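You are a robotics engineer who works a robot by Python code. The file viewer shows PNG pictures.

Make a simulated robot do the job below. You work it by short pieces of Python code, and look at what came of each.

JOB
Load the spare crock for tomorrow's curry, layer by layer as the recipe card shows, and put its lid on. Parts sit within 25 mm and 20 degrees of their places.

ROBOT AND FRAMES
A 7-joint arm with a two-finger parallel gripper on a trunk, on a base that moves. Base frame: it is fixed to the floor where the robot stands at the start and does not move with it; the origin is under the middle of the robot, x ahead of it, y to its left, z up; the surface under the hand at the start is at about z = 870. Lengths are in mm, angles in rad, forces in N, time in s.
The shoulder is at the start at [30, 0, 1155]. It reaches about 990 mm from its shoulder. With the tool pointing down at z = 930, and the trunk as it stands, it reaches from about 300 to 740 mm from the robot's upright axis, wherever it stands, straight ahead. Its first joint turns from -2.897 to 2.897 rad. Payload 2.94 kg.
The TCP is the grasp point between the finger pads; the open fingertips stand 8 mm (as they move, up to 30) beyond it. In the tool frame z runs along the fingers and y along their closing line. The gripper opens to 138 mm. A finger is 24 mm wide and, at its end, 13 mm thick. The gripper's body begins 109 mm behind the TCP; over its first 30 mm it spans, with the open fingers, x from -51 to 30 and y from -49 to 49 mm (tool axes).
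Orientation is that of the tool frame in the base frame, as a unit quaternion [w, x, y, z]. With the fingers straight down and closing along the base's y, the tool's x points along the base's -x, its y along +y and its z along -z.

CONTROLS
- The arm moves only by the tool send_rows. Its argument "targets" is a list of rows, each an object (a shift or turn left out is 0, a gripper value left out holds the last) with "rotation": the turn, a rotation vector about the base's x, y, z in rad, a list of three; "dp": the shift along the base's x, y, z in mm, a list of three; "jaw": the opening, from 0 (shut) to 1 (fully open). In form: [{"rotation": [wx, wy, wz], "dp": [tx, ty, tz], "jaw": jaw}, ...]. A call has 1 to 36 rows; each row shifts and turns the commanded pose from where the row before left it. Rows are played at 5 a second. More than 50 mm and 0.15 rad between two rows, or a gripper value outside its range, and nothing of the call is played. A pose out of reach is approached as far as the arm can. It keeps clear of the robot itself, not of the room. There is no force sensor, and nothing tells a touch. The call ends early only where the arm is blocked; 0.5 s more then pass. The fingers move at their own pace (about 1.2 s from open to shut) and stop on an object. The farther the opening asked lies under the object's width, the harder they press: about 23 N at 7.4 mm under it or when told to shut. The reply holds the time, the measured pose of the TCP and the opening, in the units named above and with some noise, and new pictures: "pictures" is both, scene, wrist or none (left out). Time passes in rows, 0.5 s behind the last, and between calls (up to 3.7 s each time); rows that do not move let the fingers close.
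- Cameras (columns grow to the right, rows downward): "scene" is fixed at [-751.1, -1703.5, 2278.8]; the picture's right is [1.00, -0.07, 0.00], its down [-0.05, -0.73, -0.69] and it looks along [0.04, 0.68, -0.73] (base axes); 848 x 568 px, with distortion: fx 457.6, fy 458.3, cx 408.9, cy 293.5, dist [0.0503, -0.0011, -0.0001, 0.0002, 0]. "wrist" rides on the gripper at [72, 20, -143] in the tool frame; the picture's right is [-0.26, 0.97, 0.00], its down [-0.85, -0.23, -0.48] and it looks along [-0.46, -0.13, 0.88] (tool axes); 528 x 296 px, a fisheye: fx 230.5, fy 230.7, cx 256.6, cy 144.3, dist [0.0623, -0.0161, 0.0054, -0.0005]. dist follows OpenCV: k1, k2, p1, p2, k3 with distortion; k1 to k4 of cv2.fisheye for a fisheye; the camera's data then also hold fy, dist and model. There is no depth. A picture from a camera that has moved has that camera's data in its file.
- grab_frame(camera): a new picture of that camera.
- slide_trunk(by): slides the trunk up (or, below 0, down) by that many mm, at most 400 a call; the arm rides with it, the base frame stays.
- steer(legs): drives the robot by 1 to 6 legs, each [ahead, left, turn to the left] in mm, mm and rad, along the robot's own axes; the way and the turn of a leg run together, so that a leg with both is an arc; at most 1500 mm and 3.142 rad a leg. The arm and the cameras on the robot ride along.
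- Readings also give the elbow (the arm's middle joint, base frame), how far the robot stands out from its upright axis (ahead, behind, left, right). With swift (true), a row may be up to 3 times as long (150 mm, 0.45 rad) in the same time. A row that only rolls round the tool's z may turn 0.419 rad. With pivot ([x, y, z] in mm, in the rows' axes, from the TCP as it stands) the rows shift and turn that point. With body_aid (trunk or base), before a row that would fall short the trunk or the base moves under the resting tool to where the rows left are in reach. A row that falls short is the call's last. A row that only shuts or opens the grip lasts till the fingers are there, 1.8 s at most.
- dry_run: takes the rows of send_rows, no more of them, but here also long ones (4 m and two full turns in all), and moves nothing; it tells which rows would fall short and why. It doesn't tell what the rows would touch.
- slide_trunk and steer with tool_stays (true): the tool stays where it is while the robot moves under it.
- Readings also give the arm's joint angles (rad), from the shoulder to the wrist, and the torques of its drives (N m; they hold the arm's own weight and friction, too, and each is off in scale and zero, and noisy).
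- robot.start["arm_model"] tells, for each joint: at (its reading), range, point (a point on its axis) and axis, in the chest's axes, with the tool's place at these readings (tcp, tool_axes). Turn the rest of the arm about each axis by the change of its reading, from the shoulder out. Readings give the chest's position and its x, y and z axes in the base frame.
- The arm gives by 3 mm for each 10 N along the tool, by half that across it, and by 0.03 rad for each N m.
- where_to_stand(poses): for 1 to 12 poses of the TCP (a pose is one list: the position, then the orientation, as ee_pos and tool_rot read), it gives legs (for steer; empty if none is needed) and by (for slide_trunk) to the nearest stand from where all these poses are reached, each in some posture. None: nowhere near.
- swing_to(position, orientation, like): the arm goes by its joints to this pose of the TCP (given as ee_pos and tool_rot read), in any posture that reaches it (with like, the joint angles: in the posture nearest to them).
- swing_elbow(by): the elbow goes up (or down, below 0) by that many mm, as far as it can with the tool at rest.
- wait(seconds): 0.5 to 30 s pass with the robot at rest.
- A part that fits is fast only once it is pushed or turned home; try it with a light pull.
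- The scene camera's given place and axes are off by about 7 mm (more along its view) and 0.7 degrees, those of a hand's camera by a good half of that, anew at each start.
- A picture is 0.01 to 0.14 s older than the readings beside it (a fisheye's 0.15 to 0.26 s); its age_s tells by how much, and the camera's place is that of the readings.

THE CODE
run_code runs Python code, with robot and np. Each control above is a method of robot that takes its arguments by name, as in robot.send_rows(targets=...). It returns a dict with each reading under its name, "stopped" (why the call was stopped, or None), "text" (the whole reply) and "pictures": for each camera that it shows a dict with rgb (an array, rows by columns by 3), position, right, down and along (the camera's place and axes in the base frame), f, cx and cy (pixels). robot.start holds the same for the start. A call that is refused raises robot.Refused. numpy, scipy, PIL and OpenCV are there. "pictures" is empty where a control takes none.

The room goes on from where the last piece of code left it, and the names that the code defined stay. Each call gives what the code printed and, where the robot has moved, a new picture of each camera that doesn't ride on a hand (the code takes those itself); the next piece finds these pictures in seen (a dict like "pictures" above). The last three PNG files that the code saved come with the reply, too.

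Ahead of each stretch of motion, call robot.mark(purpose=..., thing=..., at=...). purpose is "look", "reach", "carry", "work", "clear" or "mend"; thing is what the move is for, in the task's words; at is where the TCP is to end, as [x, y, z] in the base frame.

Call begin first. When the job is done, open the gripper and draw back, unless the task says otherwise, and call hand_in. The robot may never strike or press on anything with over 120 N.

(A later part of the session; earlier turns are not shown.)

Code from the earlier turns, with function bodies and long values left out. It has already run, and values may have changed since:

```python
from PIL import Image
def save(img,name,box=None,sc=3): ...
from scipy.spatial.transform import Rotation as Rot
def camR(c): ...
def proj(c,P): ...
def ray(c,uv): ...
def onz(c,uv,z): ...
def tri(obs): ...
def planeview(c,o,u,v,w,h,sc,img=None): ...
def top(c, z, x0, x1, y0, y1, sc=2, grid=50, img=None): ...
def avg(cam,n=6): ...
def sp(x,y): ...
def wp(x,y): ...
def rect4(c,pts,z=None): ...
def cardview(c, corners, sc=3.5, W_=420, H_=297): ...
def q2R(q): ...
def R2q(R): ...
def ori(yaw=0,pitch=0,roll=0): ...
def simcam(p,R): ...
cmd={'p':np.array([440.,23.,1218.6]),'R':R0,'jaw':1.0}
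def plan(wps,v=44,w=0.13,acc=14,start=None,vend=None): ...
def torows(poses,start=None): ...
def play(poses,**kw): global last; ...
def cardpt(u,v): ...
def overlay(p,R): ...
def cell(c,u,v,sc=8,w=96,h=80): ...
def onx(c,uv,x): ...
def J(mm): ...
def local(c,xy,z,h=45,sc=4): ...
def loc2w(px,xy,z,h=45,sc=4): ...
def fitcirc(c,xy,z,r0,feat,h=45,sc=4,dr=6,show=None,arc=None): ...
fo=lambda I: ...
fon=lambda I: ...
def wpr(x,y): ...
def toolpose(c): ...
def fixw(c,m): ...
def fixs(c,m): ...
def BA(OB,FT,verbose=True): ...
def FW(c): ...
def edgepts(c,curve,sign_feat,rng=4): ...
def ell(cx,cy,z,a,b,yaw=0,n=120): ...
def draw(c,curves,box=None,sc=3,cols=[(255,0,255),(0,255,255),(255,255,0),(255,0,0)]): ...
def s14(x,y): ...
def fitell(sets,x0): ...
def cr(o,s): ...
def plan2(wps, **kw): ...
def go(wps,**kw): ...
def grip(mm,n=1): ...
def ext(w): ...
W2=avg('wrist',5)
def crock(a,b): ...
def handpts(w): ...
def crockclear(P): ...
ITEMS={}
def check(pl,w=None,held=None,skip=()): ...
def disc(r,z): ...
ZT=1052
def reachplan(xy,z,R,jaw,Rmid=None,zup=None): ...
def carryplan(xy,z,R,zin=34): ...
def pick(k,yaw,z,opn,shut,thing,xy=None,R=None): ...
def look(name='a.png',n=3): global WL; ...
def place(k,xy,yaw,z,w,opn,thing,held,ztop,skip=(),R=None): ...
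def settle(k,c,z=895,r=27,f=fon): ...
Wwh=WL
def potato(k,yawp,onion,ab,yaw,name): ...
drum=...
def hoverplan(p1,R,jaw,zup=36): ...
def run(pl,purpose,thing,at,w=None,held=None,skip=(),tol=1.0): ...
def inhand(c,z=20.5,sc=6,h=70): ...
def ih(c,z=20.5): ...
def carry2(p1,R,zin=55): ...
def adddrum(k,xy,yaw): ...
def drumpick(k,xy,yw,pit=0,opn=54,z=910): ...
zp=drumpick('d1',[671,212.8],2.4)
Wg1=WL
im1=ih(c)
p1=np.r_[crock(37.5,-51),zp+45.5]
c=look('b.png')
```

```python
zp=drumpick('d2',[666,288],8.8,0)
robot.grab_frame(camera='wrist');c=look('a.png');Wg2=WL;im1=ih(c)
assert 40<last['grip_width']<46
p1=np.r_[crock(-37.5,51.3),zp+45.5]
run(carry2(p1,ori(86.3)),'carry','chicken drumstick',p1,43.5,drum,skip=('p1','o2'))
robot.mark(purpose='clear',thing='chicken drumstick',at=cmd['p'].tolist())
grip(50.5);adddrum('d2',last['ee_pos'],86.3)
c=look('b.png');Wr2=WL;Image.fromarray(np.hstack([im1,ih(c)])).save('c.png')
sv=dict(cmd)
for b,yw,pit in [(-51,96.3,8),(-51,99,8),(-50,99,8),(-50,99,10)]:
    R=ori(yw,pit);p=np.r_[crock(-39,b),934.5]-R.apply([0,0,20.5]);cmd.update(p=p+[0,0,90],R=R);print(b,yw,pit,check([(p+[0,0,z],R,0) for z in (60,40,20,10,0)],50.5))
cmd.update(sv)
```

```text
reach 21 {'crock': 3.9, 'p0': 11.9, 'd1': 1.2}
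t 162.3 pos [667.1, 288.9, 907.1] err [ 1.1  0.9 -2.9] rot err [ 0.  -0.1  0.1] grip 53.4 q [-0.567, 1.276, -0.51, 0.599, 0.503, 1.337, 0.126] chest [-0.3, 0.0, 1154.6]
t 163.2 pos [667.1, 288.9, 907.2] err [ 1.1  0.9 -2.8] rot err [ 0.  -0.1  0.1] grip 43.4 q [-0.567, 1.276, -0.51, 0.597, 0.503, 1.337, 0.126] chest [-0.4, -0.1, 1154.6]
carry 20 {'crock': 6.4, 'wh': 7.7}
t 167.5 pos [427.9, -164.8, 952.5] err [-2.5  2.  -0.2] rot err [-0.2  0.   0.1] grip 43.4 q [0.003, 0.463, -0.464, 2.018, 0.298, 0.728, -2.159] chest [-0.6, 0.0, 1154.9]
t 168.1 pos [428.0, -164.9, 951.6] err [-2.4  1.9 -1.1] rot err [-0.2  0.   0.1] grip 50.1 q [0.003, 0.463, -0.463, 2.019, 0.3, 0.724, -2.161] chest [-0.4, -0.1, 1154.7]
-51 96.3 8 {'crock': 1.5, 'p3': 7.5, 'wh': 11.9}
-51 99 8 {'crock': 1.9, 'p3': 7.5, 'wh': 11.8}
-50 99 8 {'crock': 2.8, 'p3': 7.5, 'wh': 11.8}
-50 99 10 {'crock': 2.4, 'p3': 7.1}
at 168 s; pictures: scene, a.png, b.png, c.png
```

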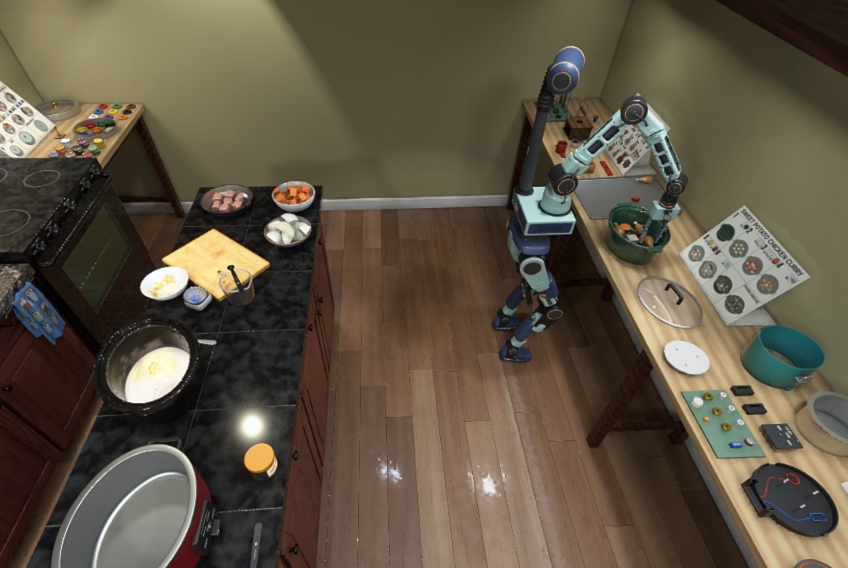

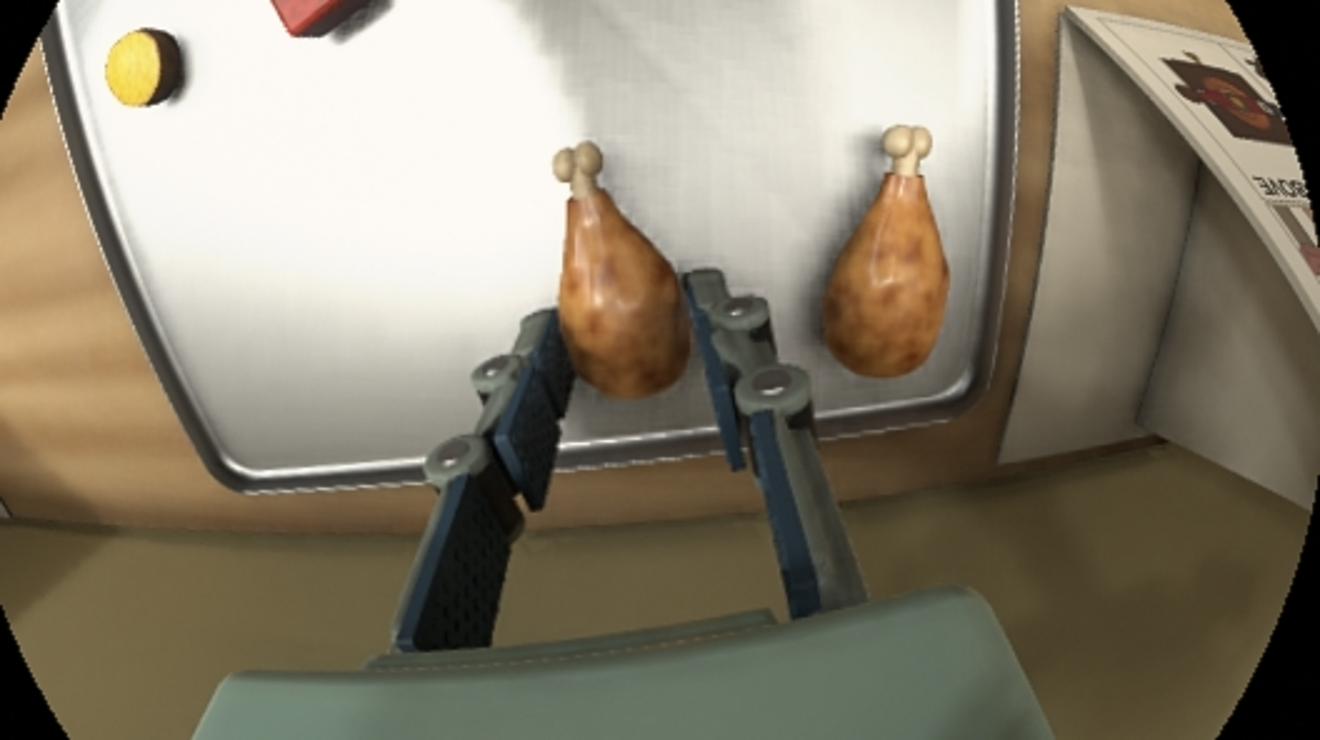

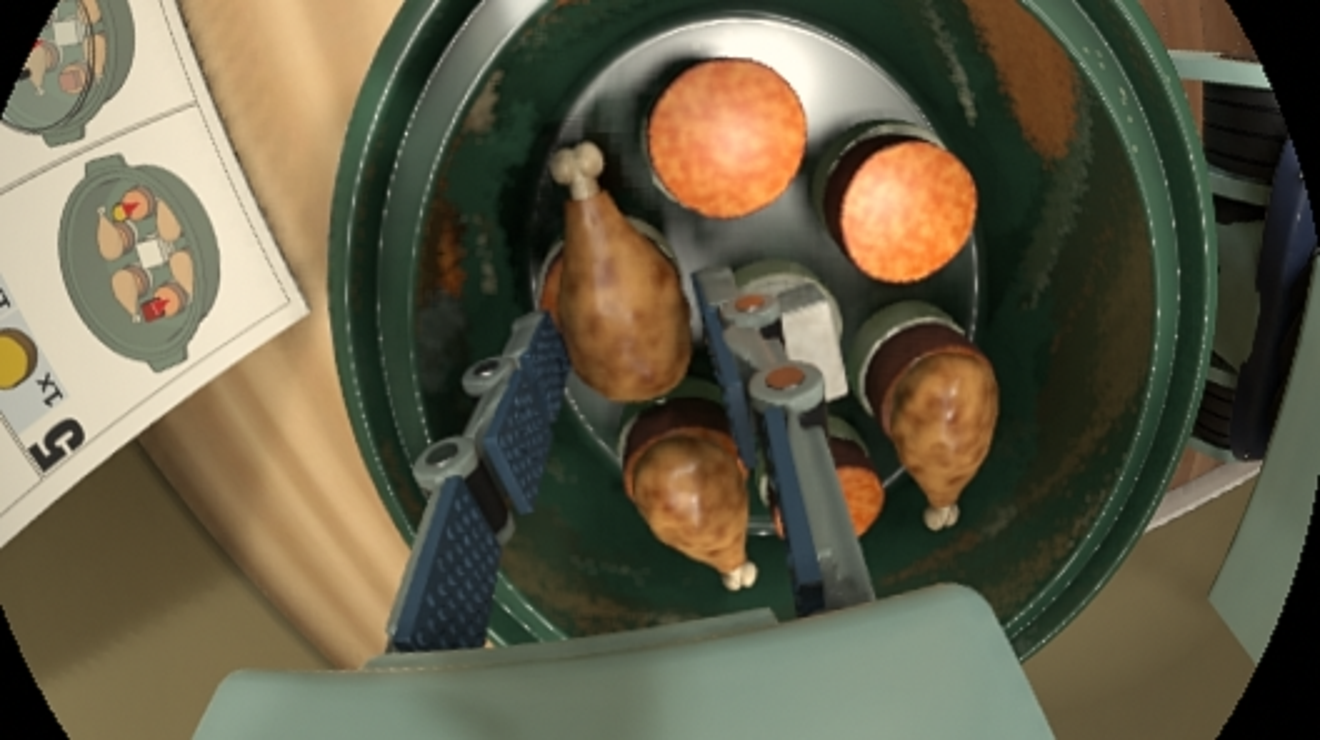

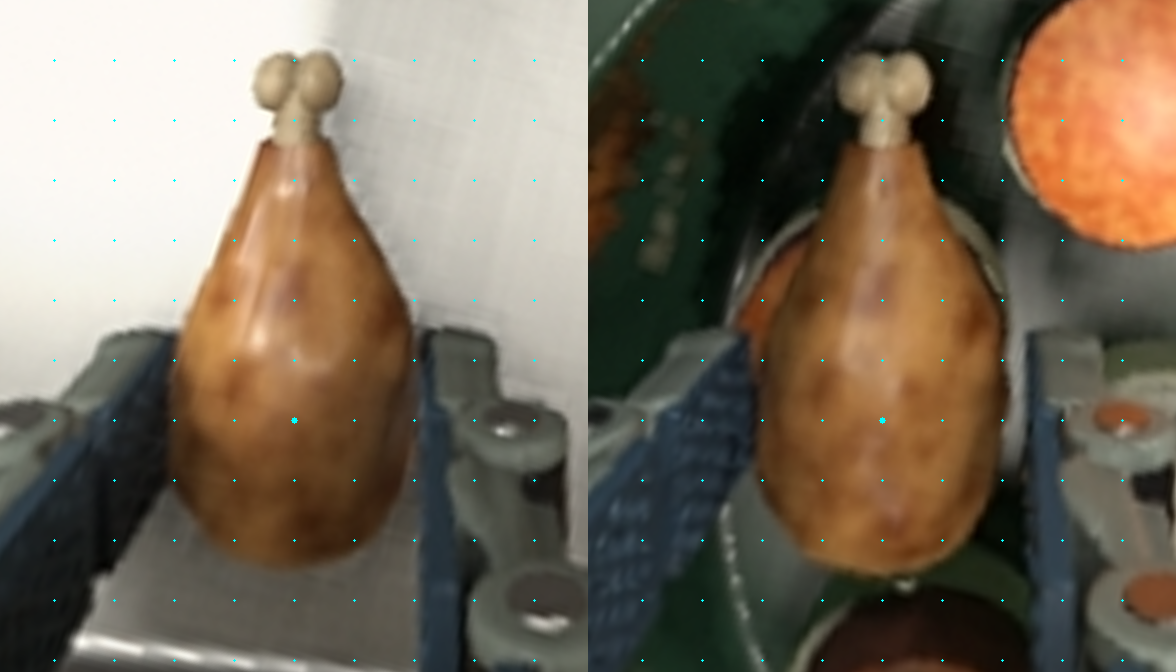

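```python
im=top(FW(Wg2),888.5,590,720,330,460,6,grid=10);Image.fromarray(im).save('d.png')
zp=drumpick('d3',[666,374.4],-4,8,opn=50.5,z=911.5)
c=look('a.png');Wg3=WL;im1=ih(c)
assert 40<last['grip_width']<46
R=ori(98,8);cen=np.r_[crock(-39,-48.7),0];p1=cen-R.apply([0,0,20.5]);p1[2]=zp+45.5
dr8=(Rot.from_euler('y',0).apply(drum-[0,0,20.5]));dr8=(R.inv()*ori(98)).apply(dr8)+[0,0,20.5]
run(carry2(p1,R),'carry','chicken drumstick',p1,43.5,dr8,skip=('p3','o3'))
c=look('b.png');Image.fromarray(np.hstack([im1,ih(c)])).save('c.png')
```

```text
reach 21 {'crock': 3.4, 'p1': 9.7, 'wh': 10.7, 'd2': 1.3}
t 172.8 pos [663.1, 375.2, 909.1] err [-0.1  0.6 -2.2] rot err [0.  0.2 0.2] grip 50.1 q [-0.691, 1.335, -0.564, 0.478, 0.485, 1.281, 0.522] chest [1.3, 0.1, 1154.1]
t 173.4 pos [662.1, 376.2, 910.5] err [-1.1  1.6 -0.8] rot err [-0.1  0.1  0.2] grip 43.8 q [-0.698, 1.325, -0.564, 0.499, 0.485, 1.269, 0.518] chest [1.3, 0.0, 1154.1]
carry 23 {'crock': 7.3}
t 178.2 pos [330.8, -172.5, 955.3] err [-0.1  0.9 -0.7] rot err [ 0.   0.2 -0. ] grip 43.5 q [0.056, 0.36, -0.618, 2.215, 0.435, 0.785, -2.698] chest [-0.0, 0.3, 1154.7]
at 178 s; pictures: scene, a.png, b.png, c.png
```

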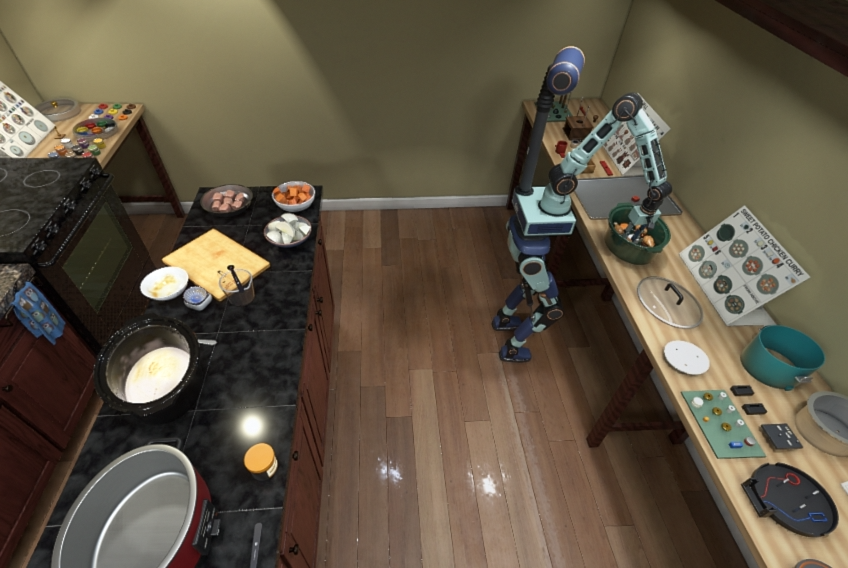

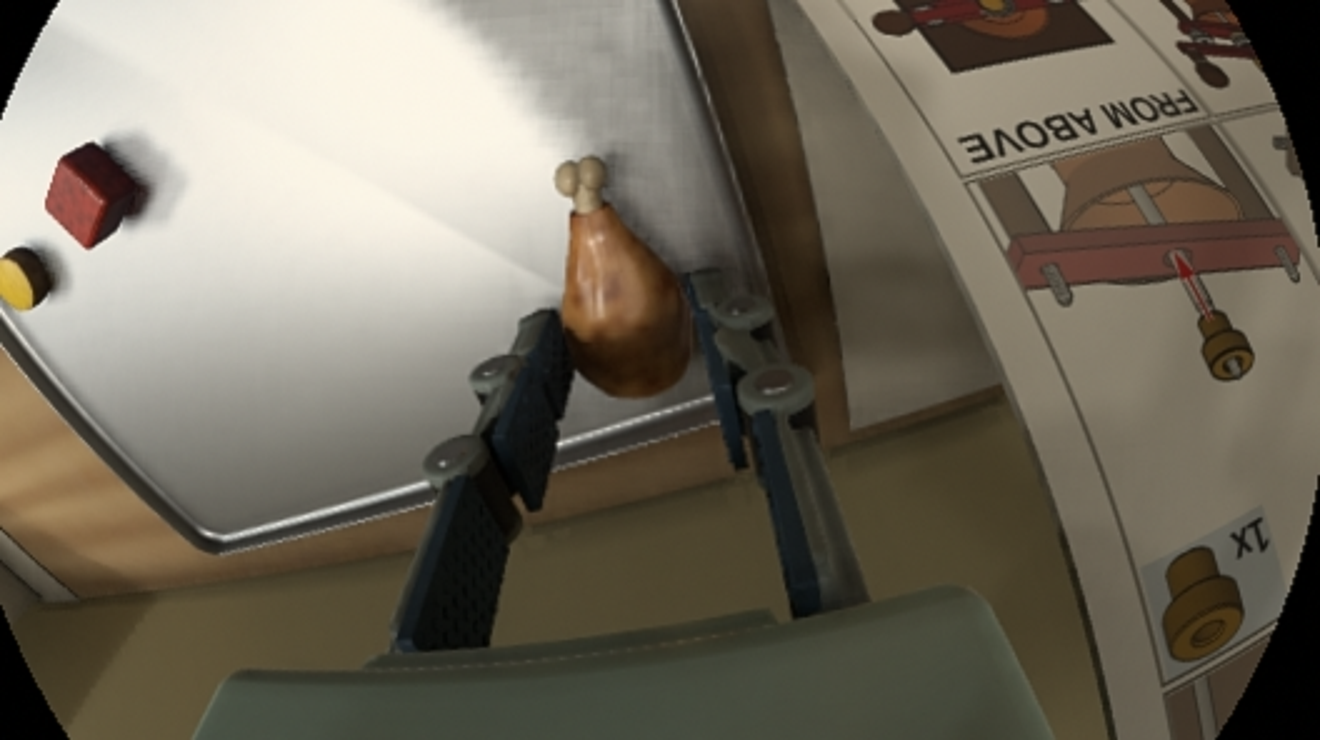

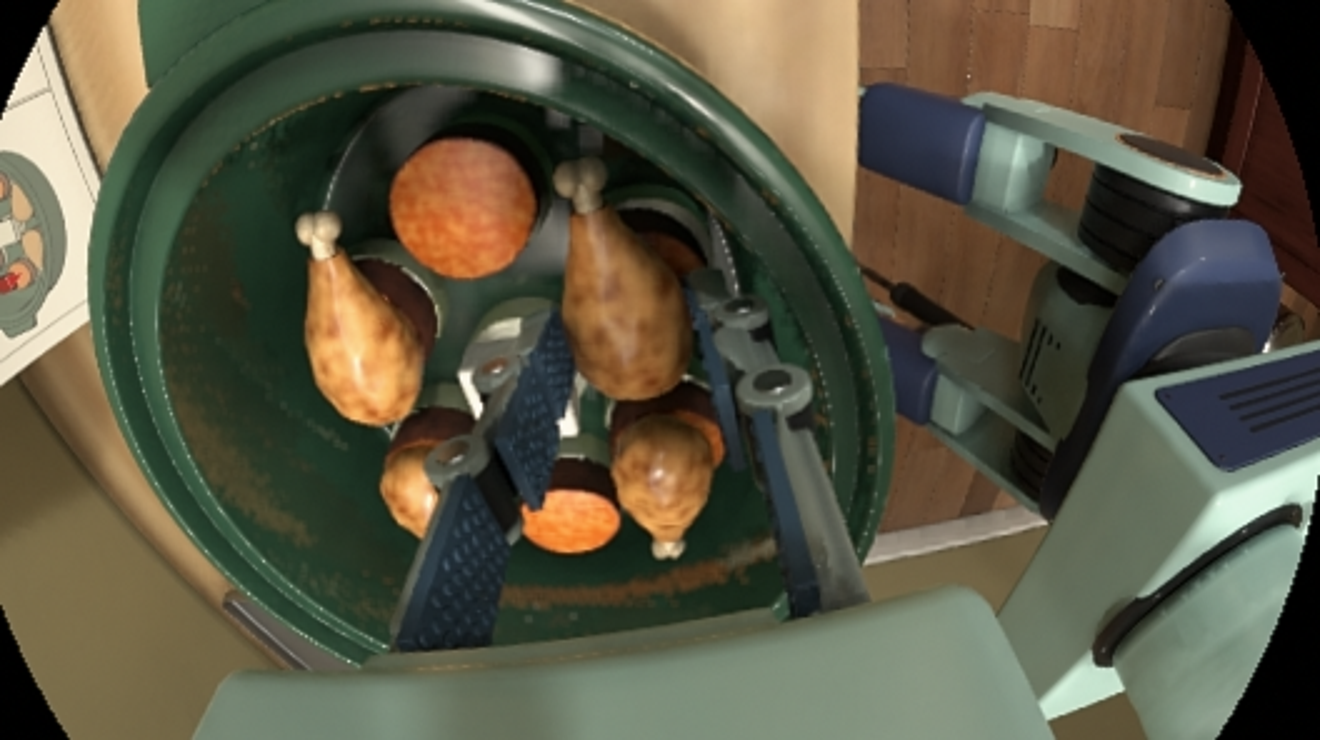

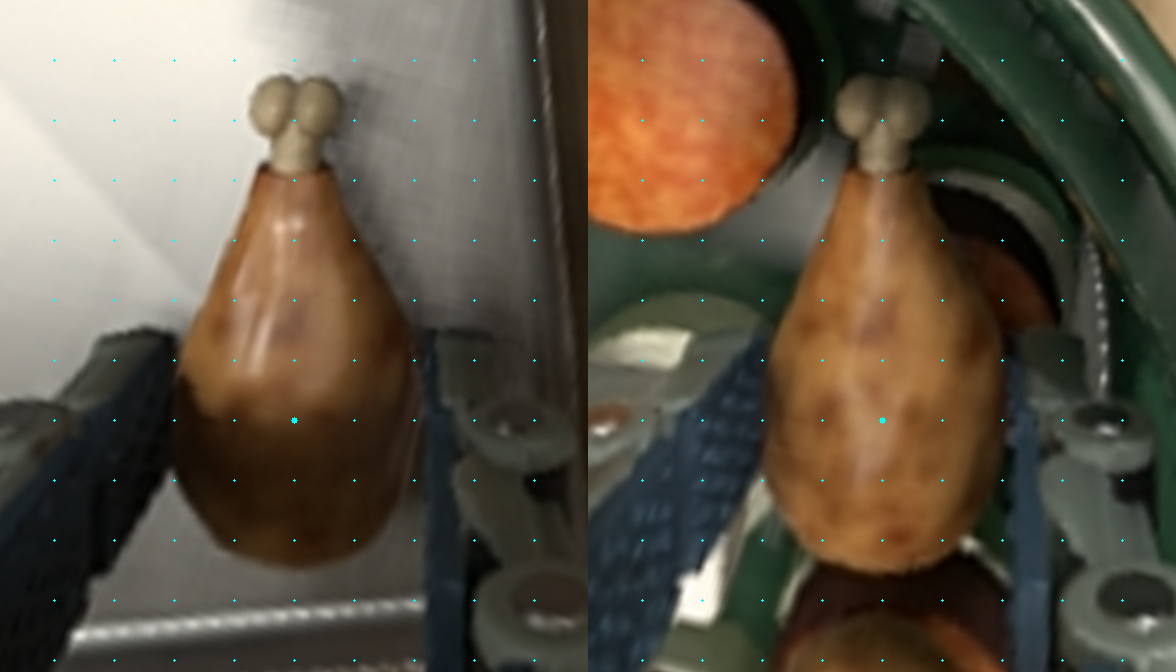

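```python
robot.mark(purpose='clear',thing='chicken drumstick',at=cmd['p'].tolist())
grip(50.5);adddrum('d3',[330.4,-169.7],98)
c=look('a.png');Wr3=WL
obs=[]
for v in (Wg1,Wg2,Wwh,W2,Wgp1,Wgp2):
    cc=FW(v);p,r=fitcirc(cc,[544,128],883.5,14,fo,dr=4);print(p.round(1),round(r,1));obs.append((cc,proj(cc,p)))
print(tri(obs[:4]))
py=tri(obs[:4])[0]
Image.fromarray(np.hstack([draw(FW(Wg2),[ell(*py,14,14,0,40),ell(*py[:2],873.5,14,14,0,40)],(30,0,90,55),10,cols=[(0,0,255)]),draw(FW(Wwh),[ell(*py,14,14,0,40),ell(*py[:2],873.5,14,14,0,40)],(60,100,120,155),10,cols=[(0,0,255)])])).save('b.png')
Image.fromarray(np.hstack([top(FW(v),893,500,580,170,250,6,grid=10) for v in (Wwh,Wg3,Wgp2)])).save('c.png')
```

```text
t 178.8 pos [330.6, -172.4, 955.3] err [-0.3  1.  -0.7] rot err [ 0.   0.2 -0. ] grip 50.1 q [0.056, 0.358, -0.618, 2.217, 0.435, 0.784, -2.698] chest [-0.0, 0.3, 1154.6]
[545.1 128.3 883.5] 13.6
[544.6 128.8 883.5] 13.6
[544.3 127.9 883.5] 13.8
[542.8 127.7 883.5] 14.1
[544.3 126.8 883.5] 13.9
[545.1 127.8 883.5] 13.9
(array([544.51752404, 127.40272328, 882.37669642]), [array([-0.3, -0.2]), array([-0.1,  0.3]), array([ 0.3, -0.3]), array([0.1, 0.1])])
at 179 s; pictures: scene, a.png, b.png, c.png
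```

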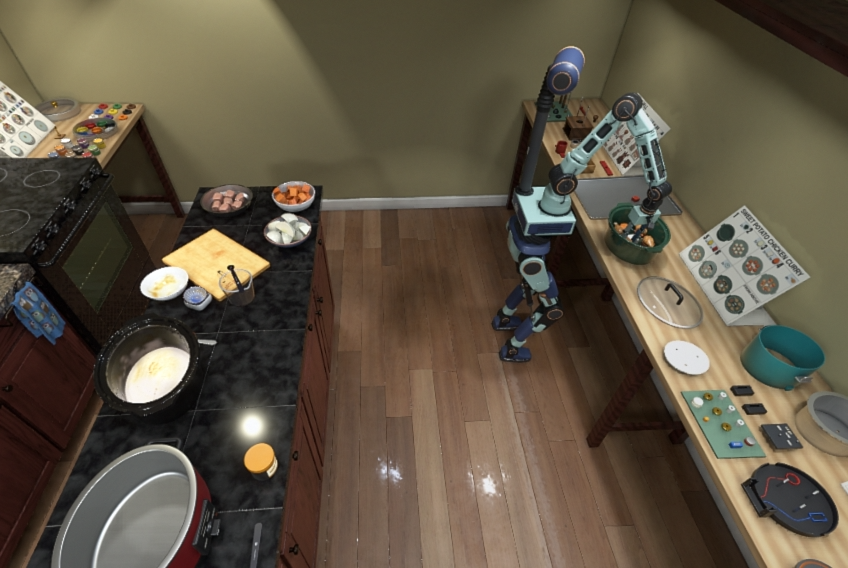

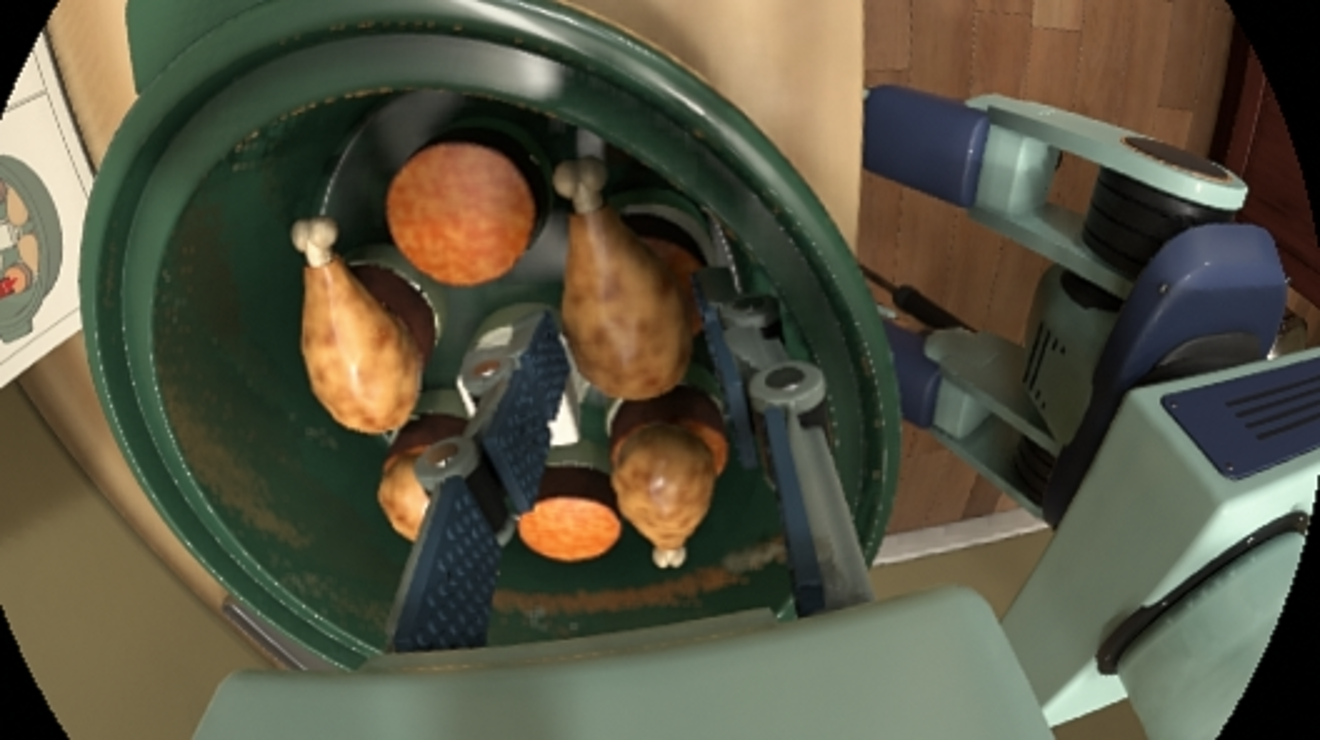

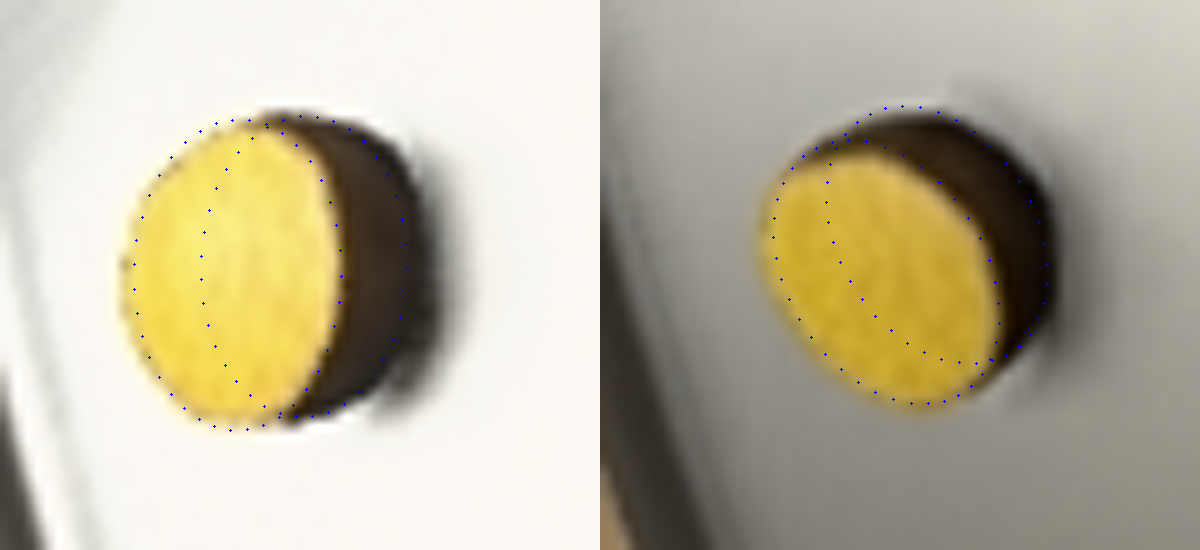

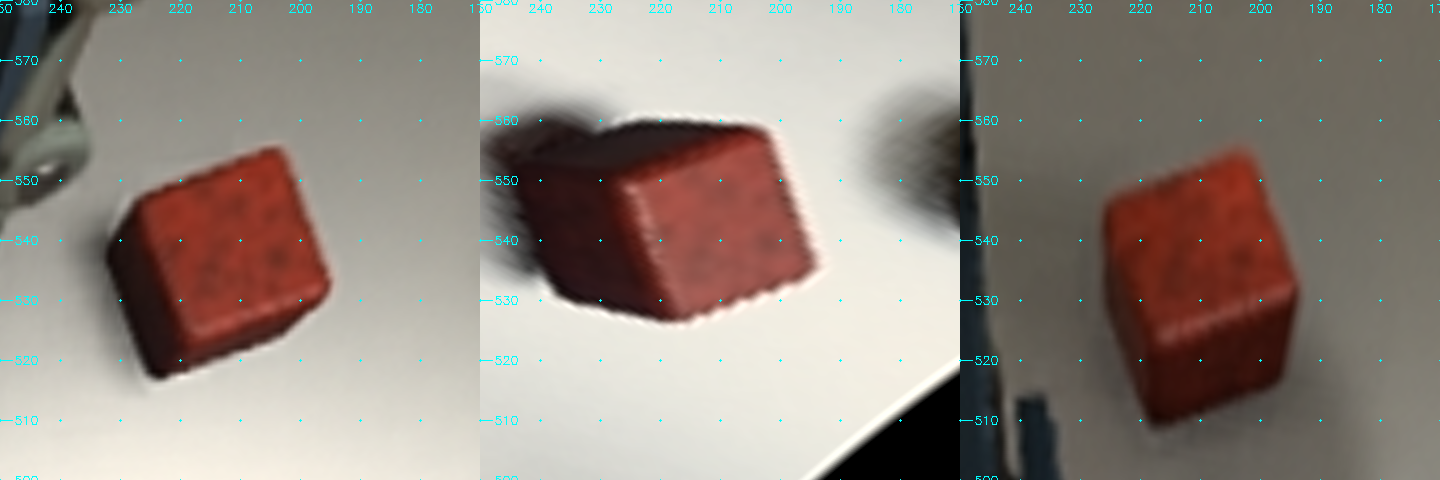

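```python
def smallpick(thing,xy,yw,opn,z,shut):
    R=ori(yw);p=np.r_[xy,z];pp=cmd['p'];u=(p[:2]-pp[:2]);Lh=np.linalg.norm(u);u/=Lh
    f=lambda t:Rot.from_rotvec((R*cmd['R'].inv()).as_rotvec()*t)*cmd['R']
    m=p[:2]-u*min(45,Lh*.3)
    pl=plan2([dict(p=pp+[0,0,36],r=12,v=25),dict(p=[pp[0],pp[1],ZT-4],r=25,R=f(.03)),dict(p=[m[0],m[1],ZT-8],r=60,jaw=J(opn),jat=.3,R=f(.92)),dict(p=p+[0,0,50],R=R,r=18),dict(p=p+[0,0,10],v=20),dict(p=p,v=9)])
    run(pl,'reach',thing,p);grip(shut,2);return last['ee_pos'][2]
ITEMS['y']=(544.5,127.6,14,883);ITEMS['red']=(539.8,210.3,13,893)
zp=smallpick('yellow disc',[545,127.4],12,40,907.5,20)
c=look('a.png');Wgy=WL;print(fitcirc(c,[544.5,127.6],883,14,fo,dr=4))
Image.fromarray(top(FW(Wr3),917,270,490,-260,0,4,grid=25)).save('c.png')
print(fitcirc(FW(Wr3),ITEMS['p4'][:2],917,25,fo),fitcirc(FW(Wr2),ITEMS['p4'][:2],917,25,fo))
```

```text
reach 19 {'crock': 4.3, 'p3': 11.6, 'y': 5.7, 'd3': 3.7}
t 183.0 pos [544.3, 129.0, 905.4] err [-0.7  1.6 -2.1] rot err [ 0.   0.  -0.1] grip 39.7 q [-0.639, 0.792, -0.555, 1.656, 0.524, 0.845, -0.347] chest [-0.8, 0.9, 1155.6]
t 183.7 pos [544.2, 128.9, 905.4] err [-0.8  1.5 -2.1] rot err [ 0.   0.  -0.1] grip 29.4 q [-0.639, 0.792, -0.555, 1.656, 0.524, 0.845, -0.347] chest [-0.9, 0.9, 1155.6]
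(array([544.16333092, 126.80584279, 883.        ]), np.float64(13.852134409572292))
(array([ 378.87469296, -212.64424889,  917.        ]), np.float64(24.89701010421851)) (array([ 379.33862317, -212.29198768,  917.        ]), np.float64(24.333641360052283))
at 184 s; pictures: scene, a.png, c.png
```

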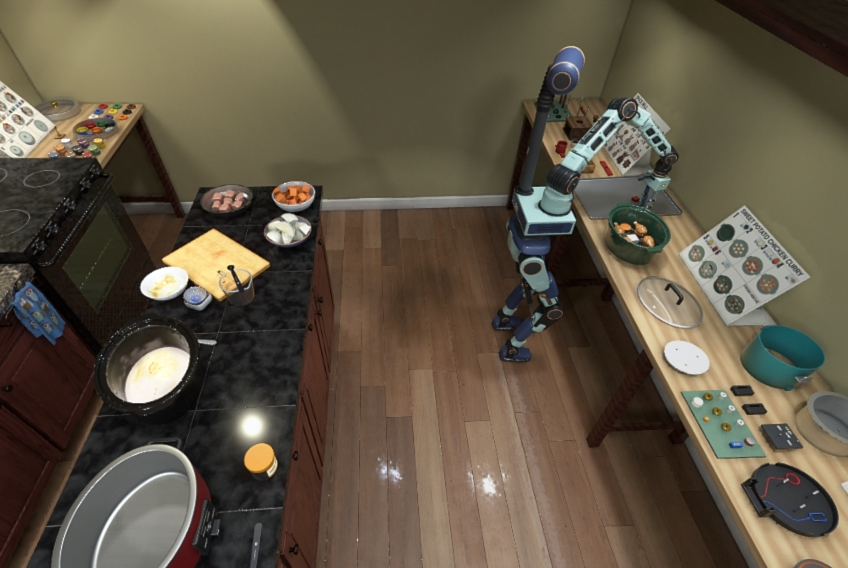

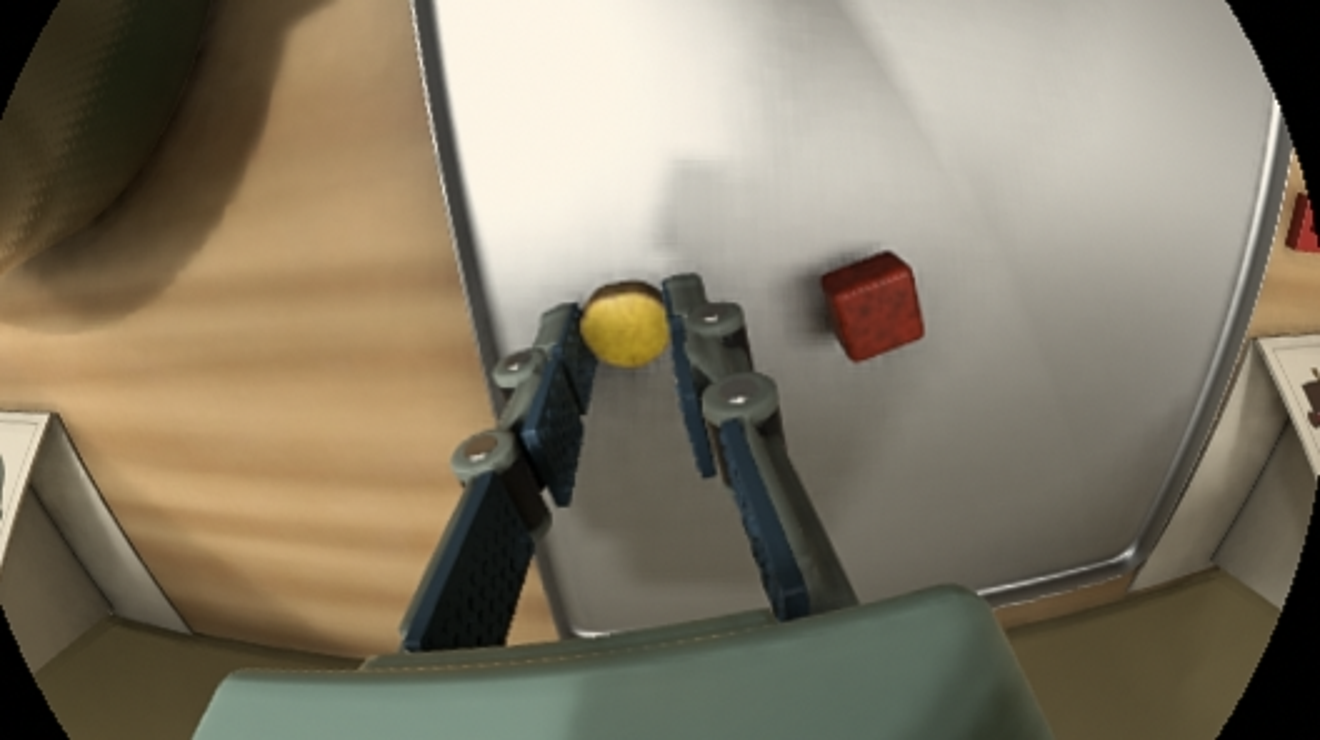

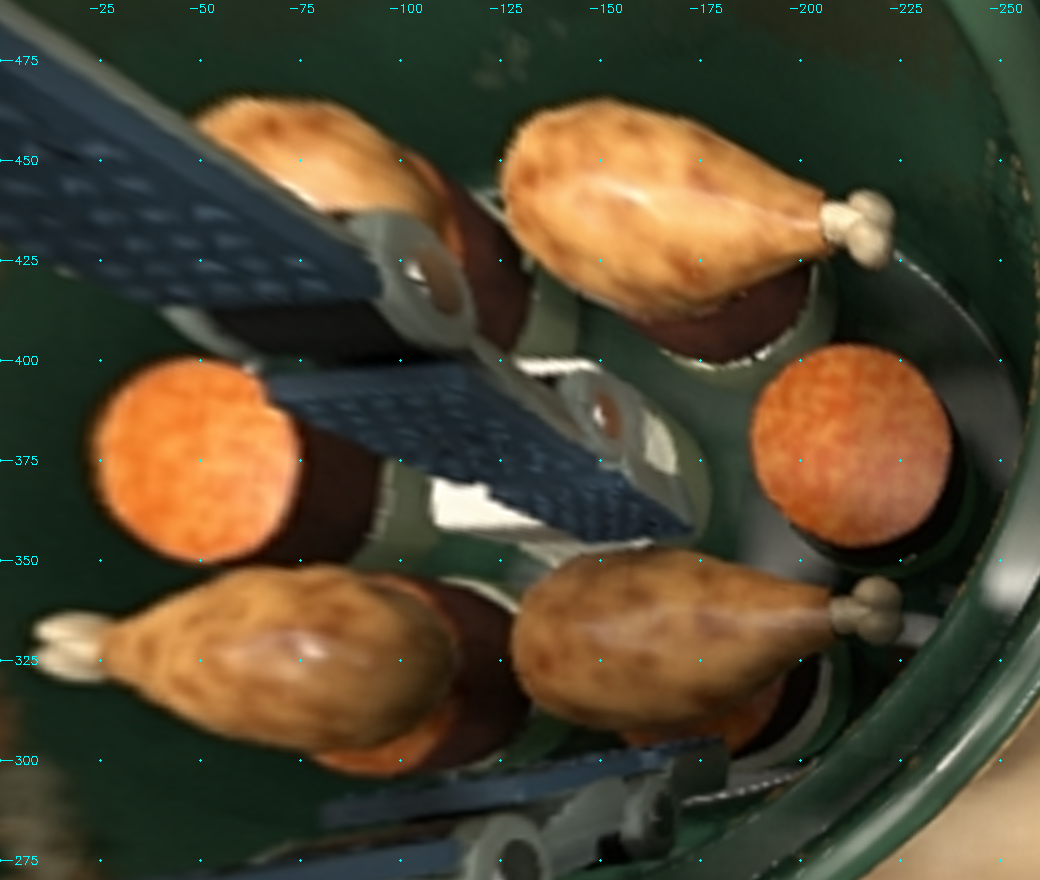

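```python
p1=np.r_[379.5,-212.5,zp+45.8]
run(carry2(p1,ori(3)),'carry','yellow disc',p1,29.4,disc(14,32.5),skip=('p4','o4','y'))
robot.mark(purpose='clear',thing='yellow disc',at=cmd['p'].tolist())
grip(38);ITEMS['y']=(378.5,-212,14,928)
c=look('a.png');Wry=WL;print(fitcirc(c,[378.5,-212],927.5,14,fo,dr=4))
Image.fromarray(np.hstack([top(FW(v),893,500,580,170,250,6,grid=10) for v in (Wgy,)])).save('c.png')
```

```text
carry 17 {'crock': 17.8}
t 187.4 pos [377.7, -212.9, 950.6] err [-1.8 -0.4 -0.6] rot err [0.  0.  0.1] grip 29.4 q [-0.101, 0.492, -0.77, 2.098, 0.508, 0.742, -1.051] chest [0.5, 0.2, 1154.0]
t 188.0 pos [377.7, -211.7, 949.5] err [-1.8  0.8 -1.7] rot err [0.  0.  0.1] grip 38.3 q [-0.103, 0.492, -0.768, 2.101, 0.51, 0.738, -1.051] chest [0.7, 0.0, 1153.8]
(array([ 382.75978981, -212.85923648,  927.5       ]), np.float64(16.53342968667214))
at 188 s; pictures: scene, a.png, c.png
```

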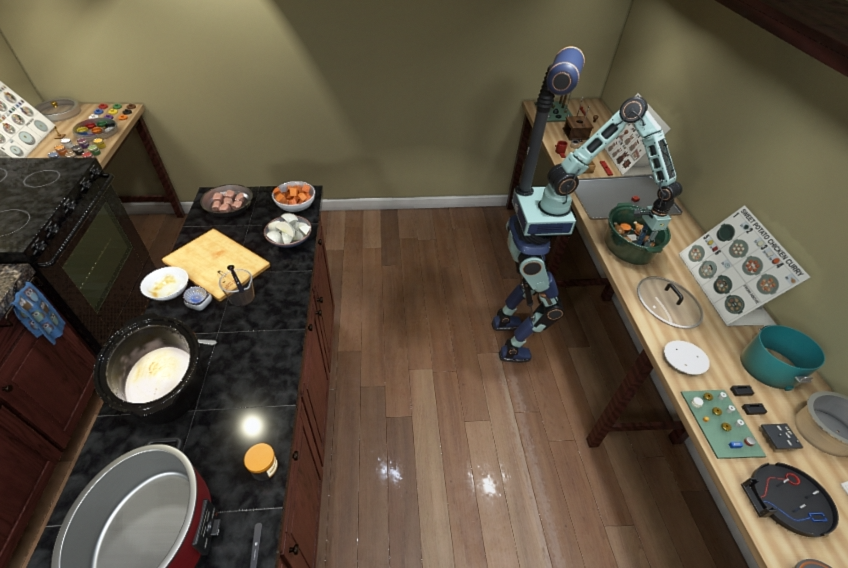

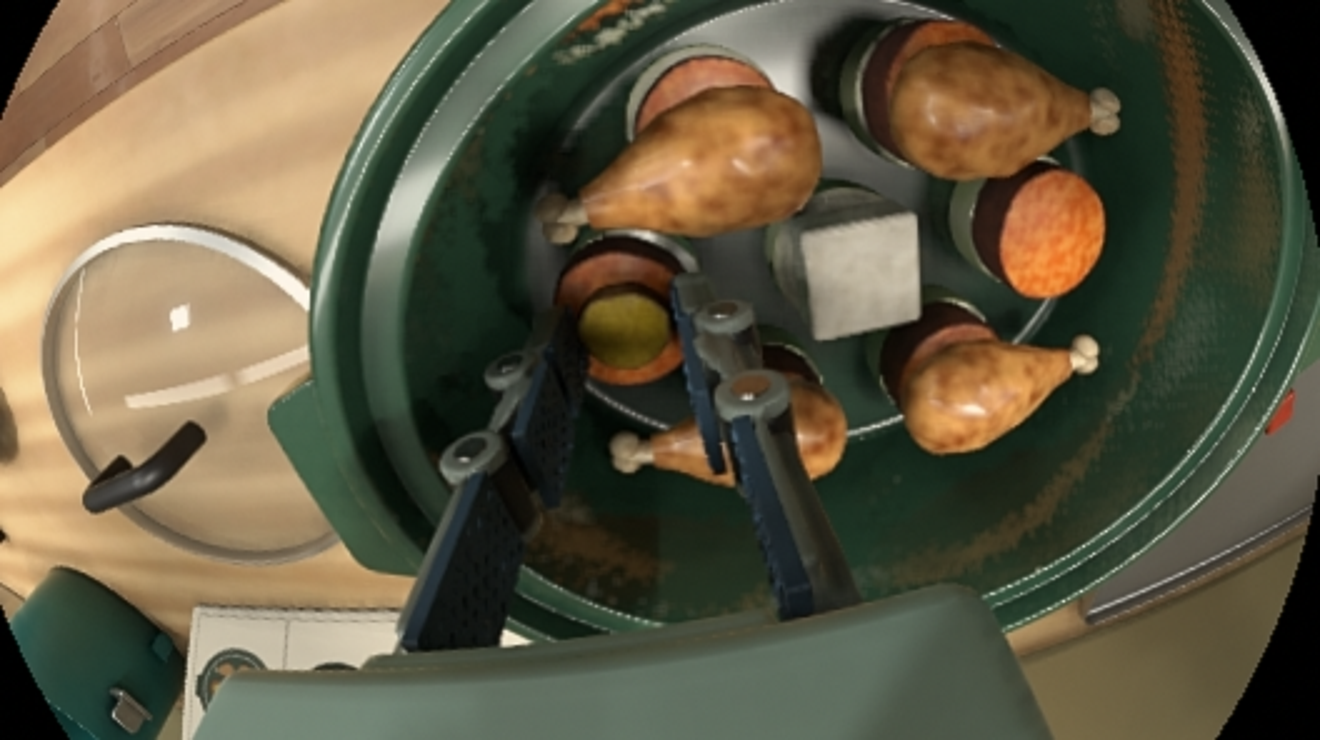

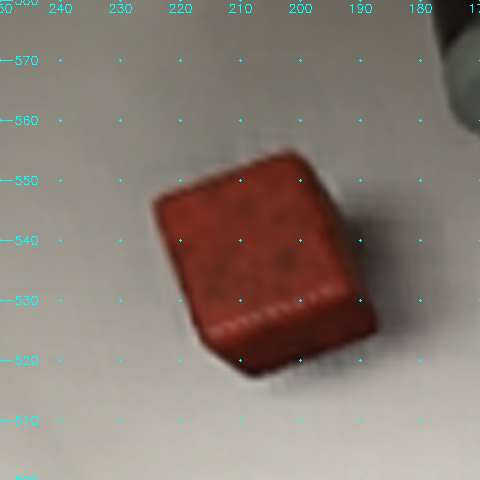

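```python
zp=smallpick('red cube',[540,208.8],20,38,910,18)
c=look('a.png');Wgr=WL
assert 22<last['grip_width']<30
p1=np.r_[377,-51,zp+45.8]
run(carry2(p1,ori(1.3)),'carry','red cube',p1,27,disc(18,35),skip=('p5','o6','red'))
robot.mark(purpose='clear',thing='red cube',at=cmd['p'].tolist())
grip(38);ITEMS['red']=(375.5,-50.5,13,938)
c=look('b.png');Wrr=WL
save(Wry['rgb'],'c.png',(5,80,145,235),8)
```

```text
reach 19 {'crock': 14.0, 'p4': 7.0, 'red': 4.5, 'y': 4.5}
t 192.1 pos [538.3, 211.5, 907.7] err [-1.7  2.7 -2.3] rot err [ 0.  -0.1 -0.1] grip 38.3 q [-0.75, 0.82, -0.522, 1.573, 0.49, 0.88, -0.298] chest [0.8, 0.0, 1154.1]
t 193.1 pos [538.2, 211.3, 907.6] err [-1.8  2.5 -2.4] rot err [ 0.2 -0.2 -0.1] grip 27.9 q [-0.749, 0.82, -0.522, 1.573, 0.49, 0.88, -0.298] chest [0.7, 0.0, 1154.1]
carry 16 {'crock': 21.9}
t 196.8 pos [373.9, -51.3, 951.8] err [-3.1 -0.3 -1.6] rot err [-0.   0.1  0.1] grip 27.9 q [-0.562, 0.349, -0.789, 2.286, 0.412, 0.648, -0.557] chest [0.6, 0.0, 1154.3]
t 197.3 pos [374.0, -51.2, 951.7] err [-3.  -0.2 -1.7] rot err [-0.1  0.2  0.1] grip 38.2 q [-0.562, 0.349, -0.789, 2.285, 0.41, 0.649, -0.555] chest [0.7, 0.0, 1154.3]
at 197 s; pictures: scene, a.png, b.png, c.png
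```

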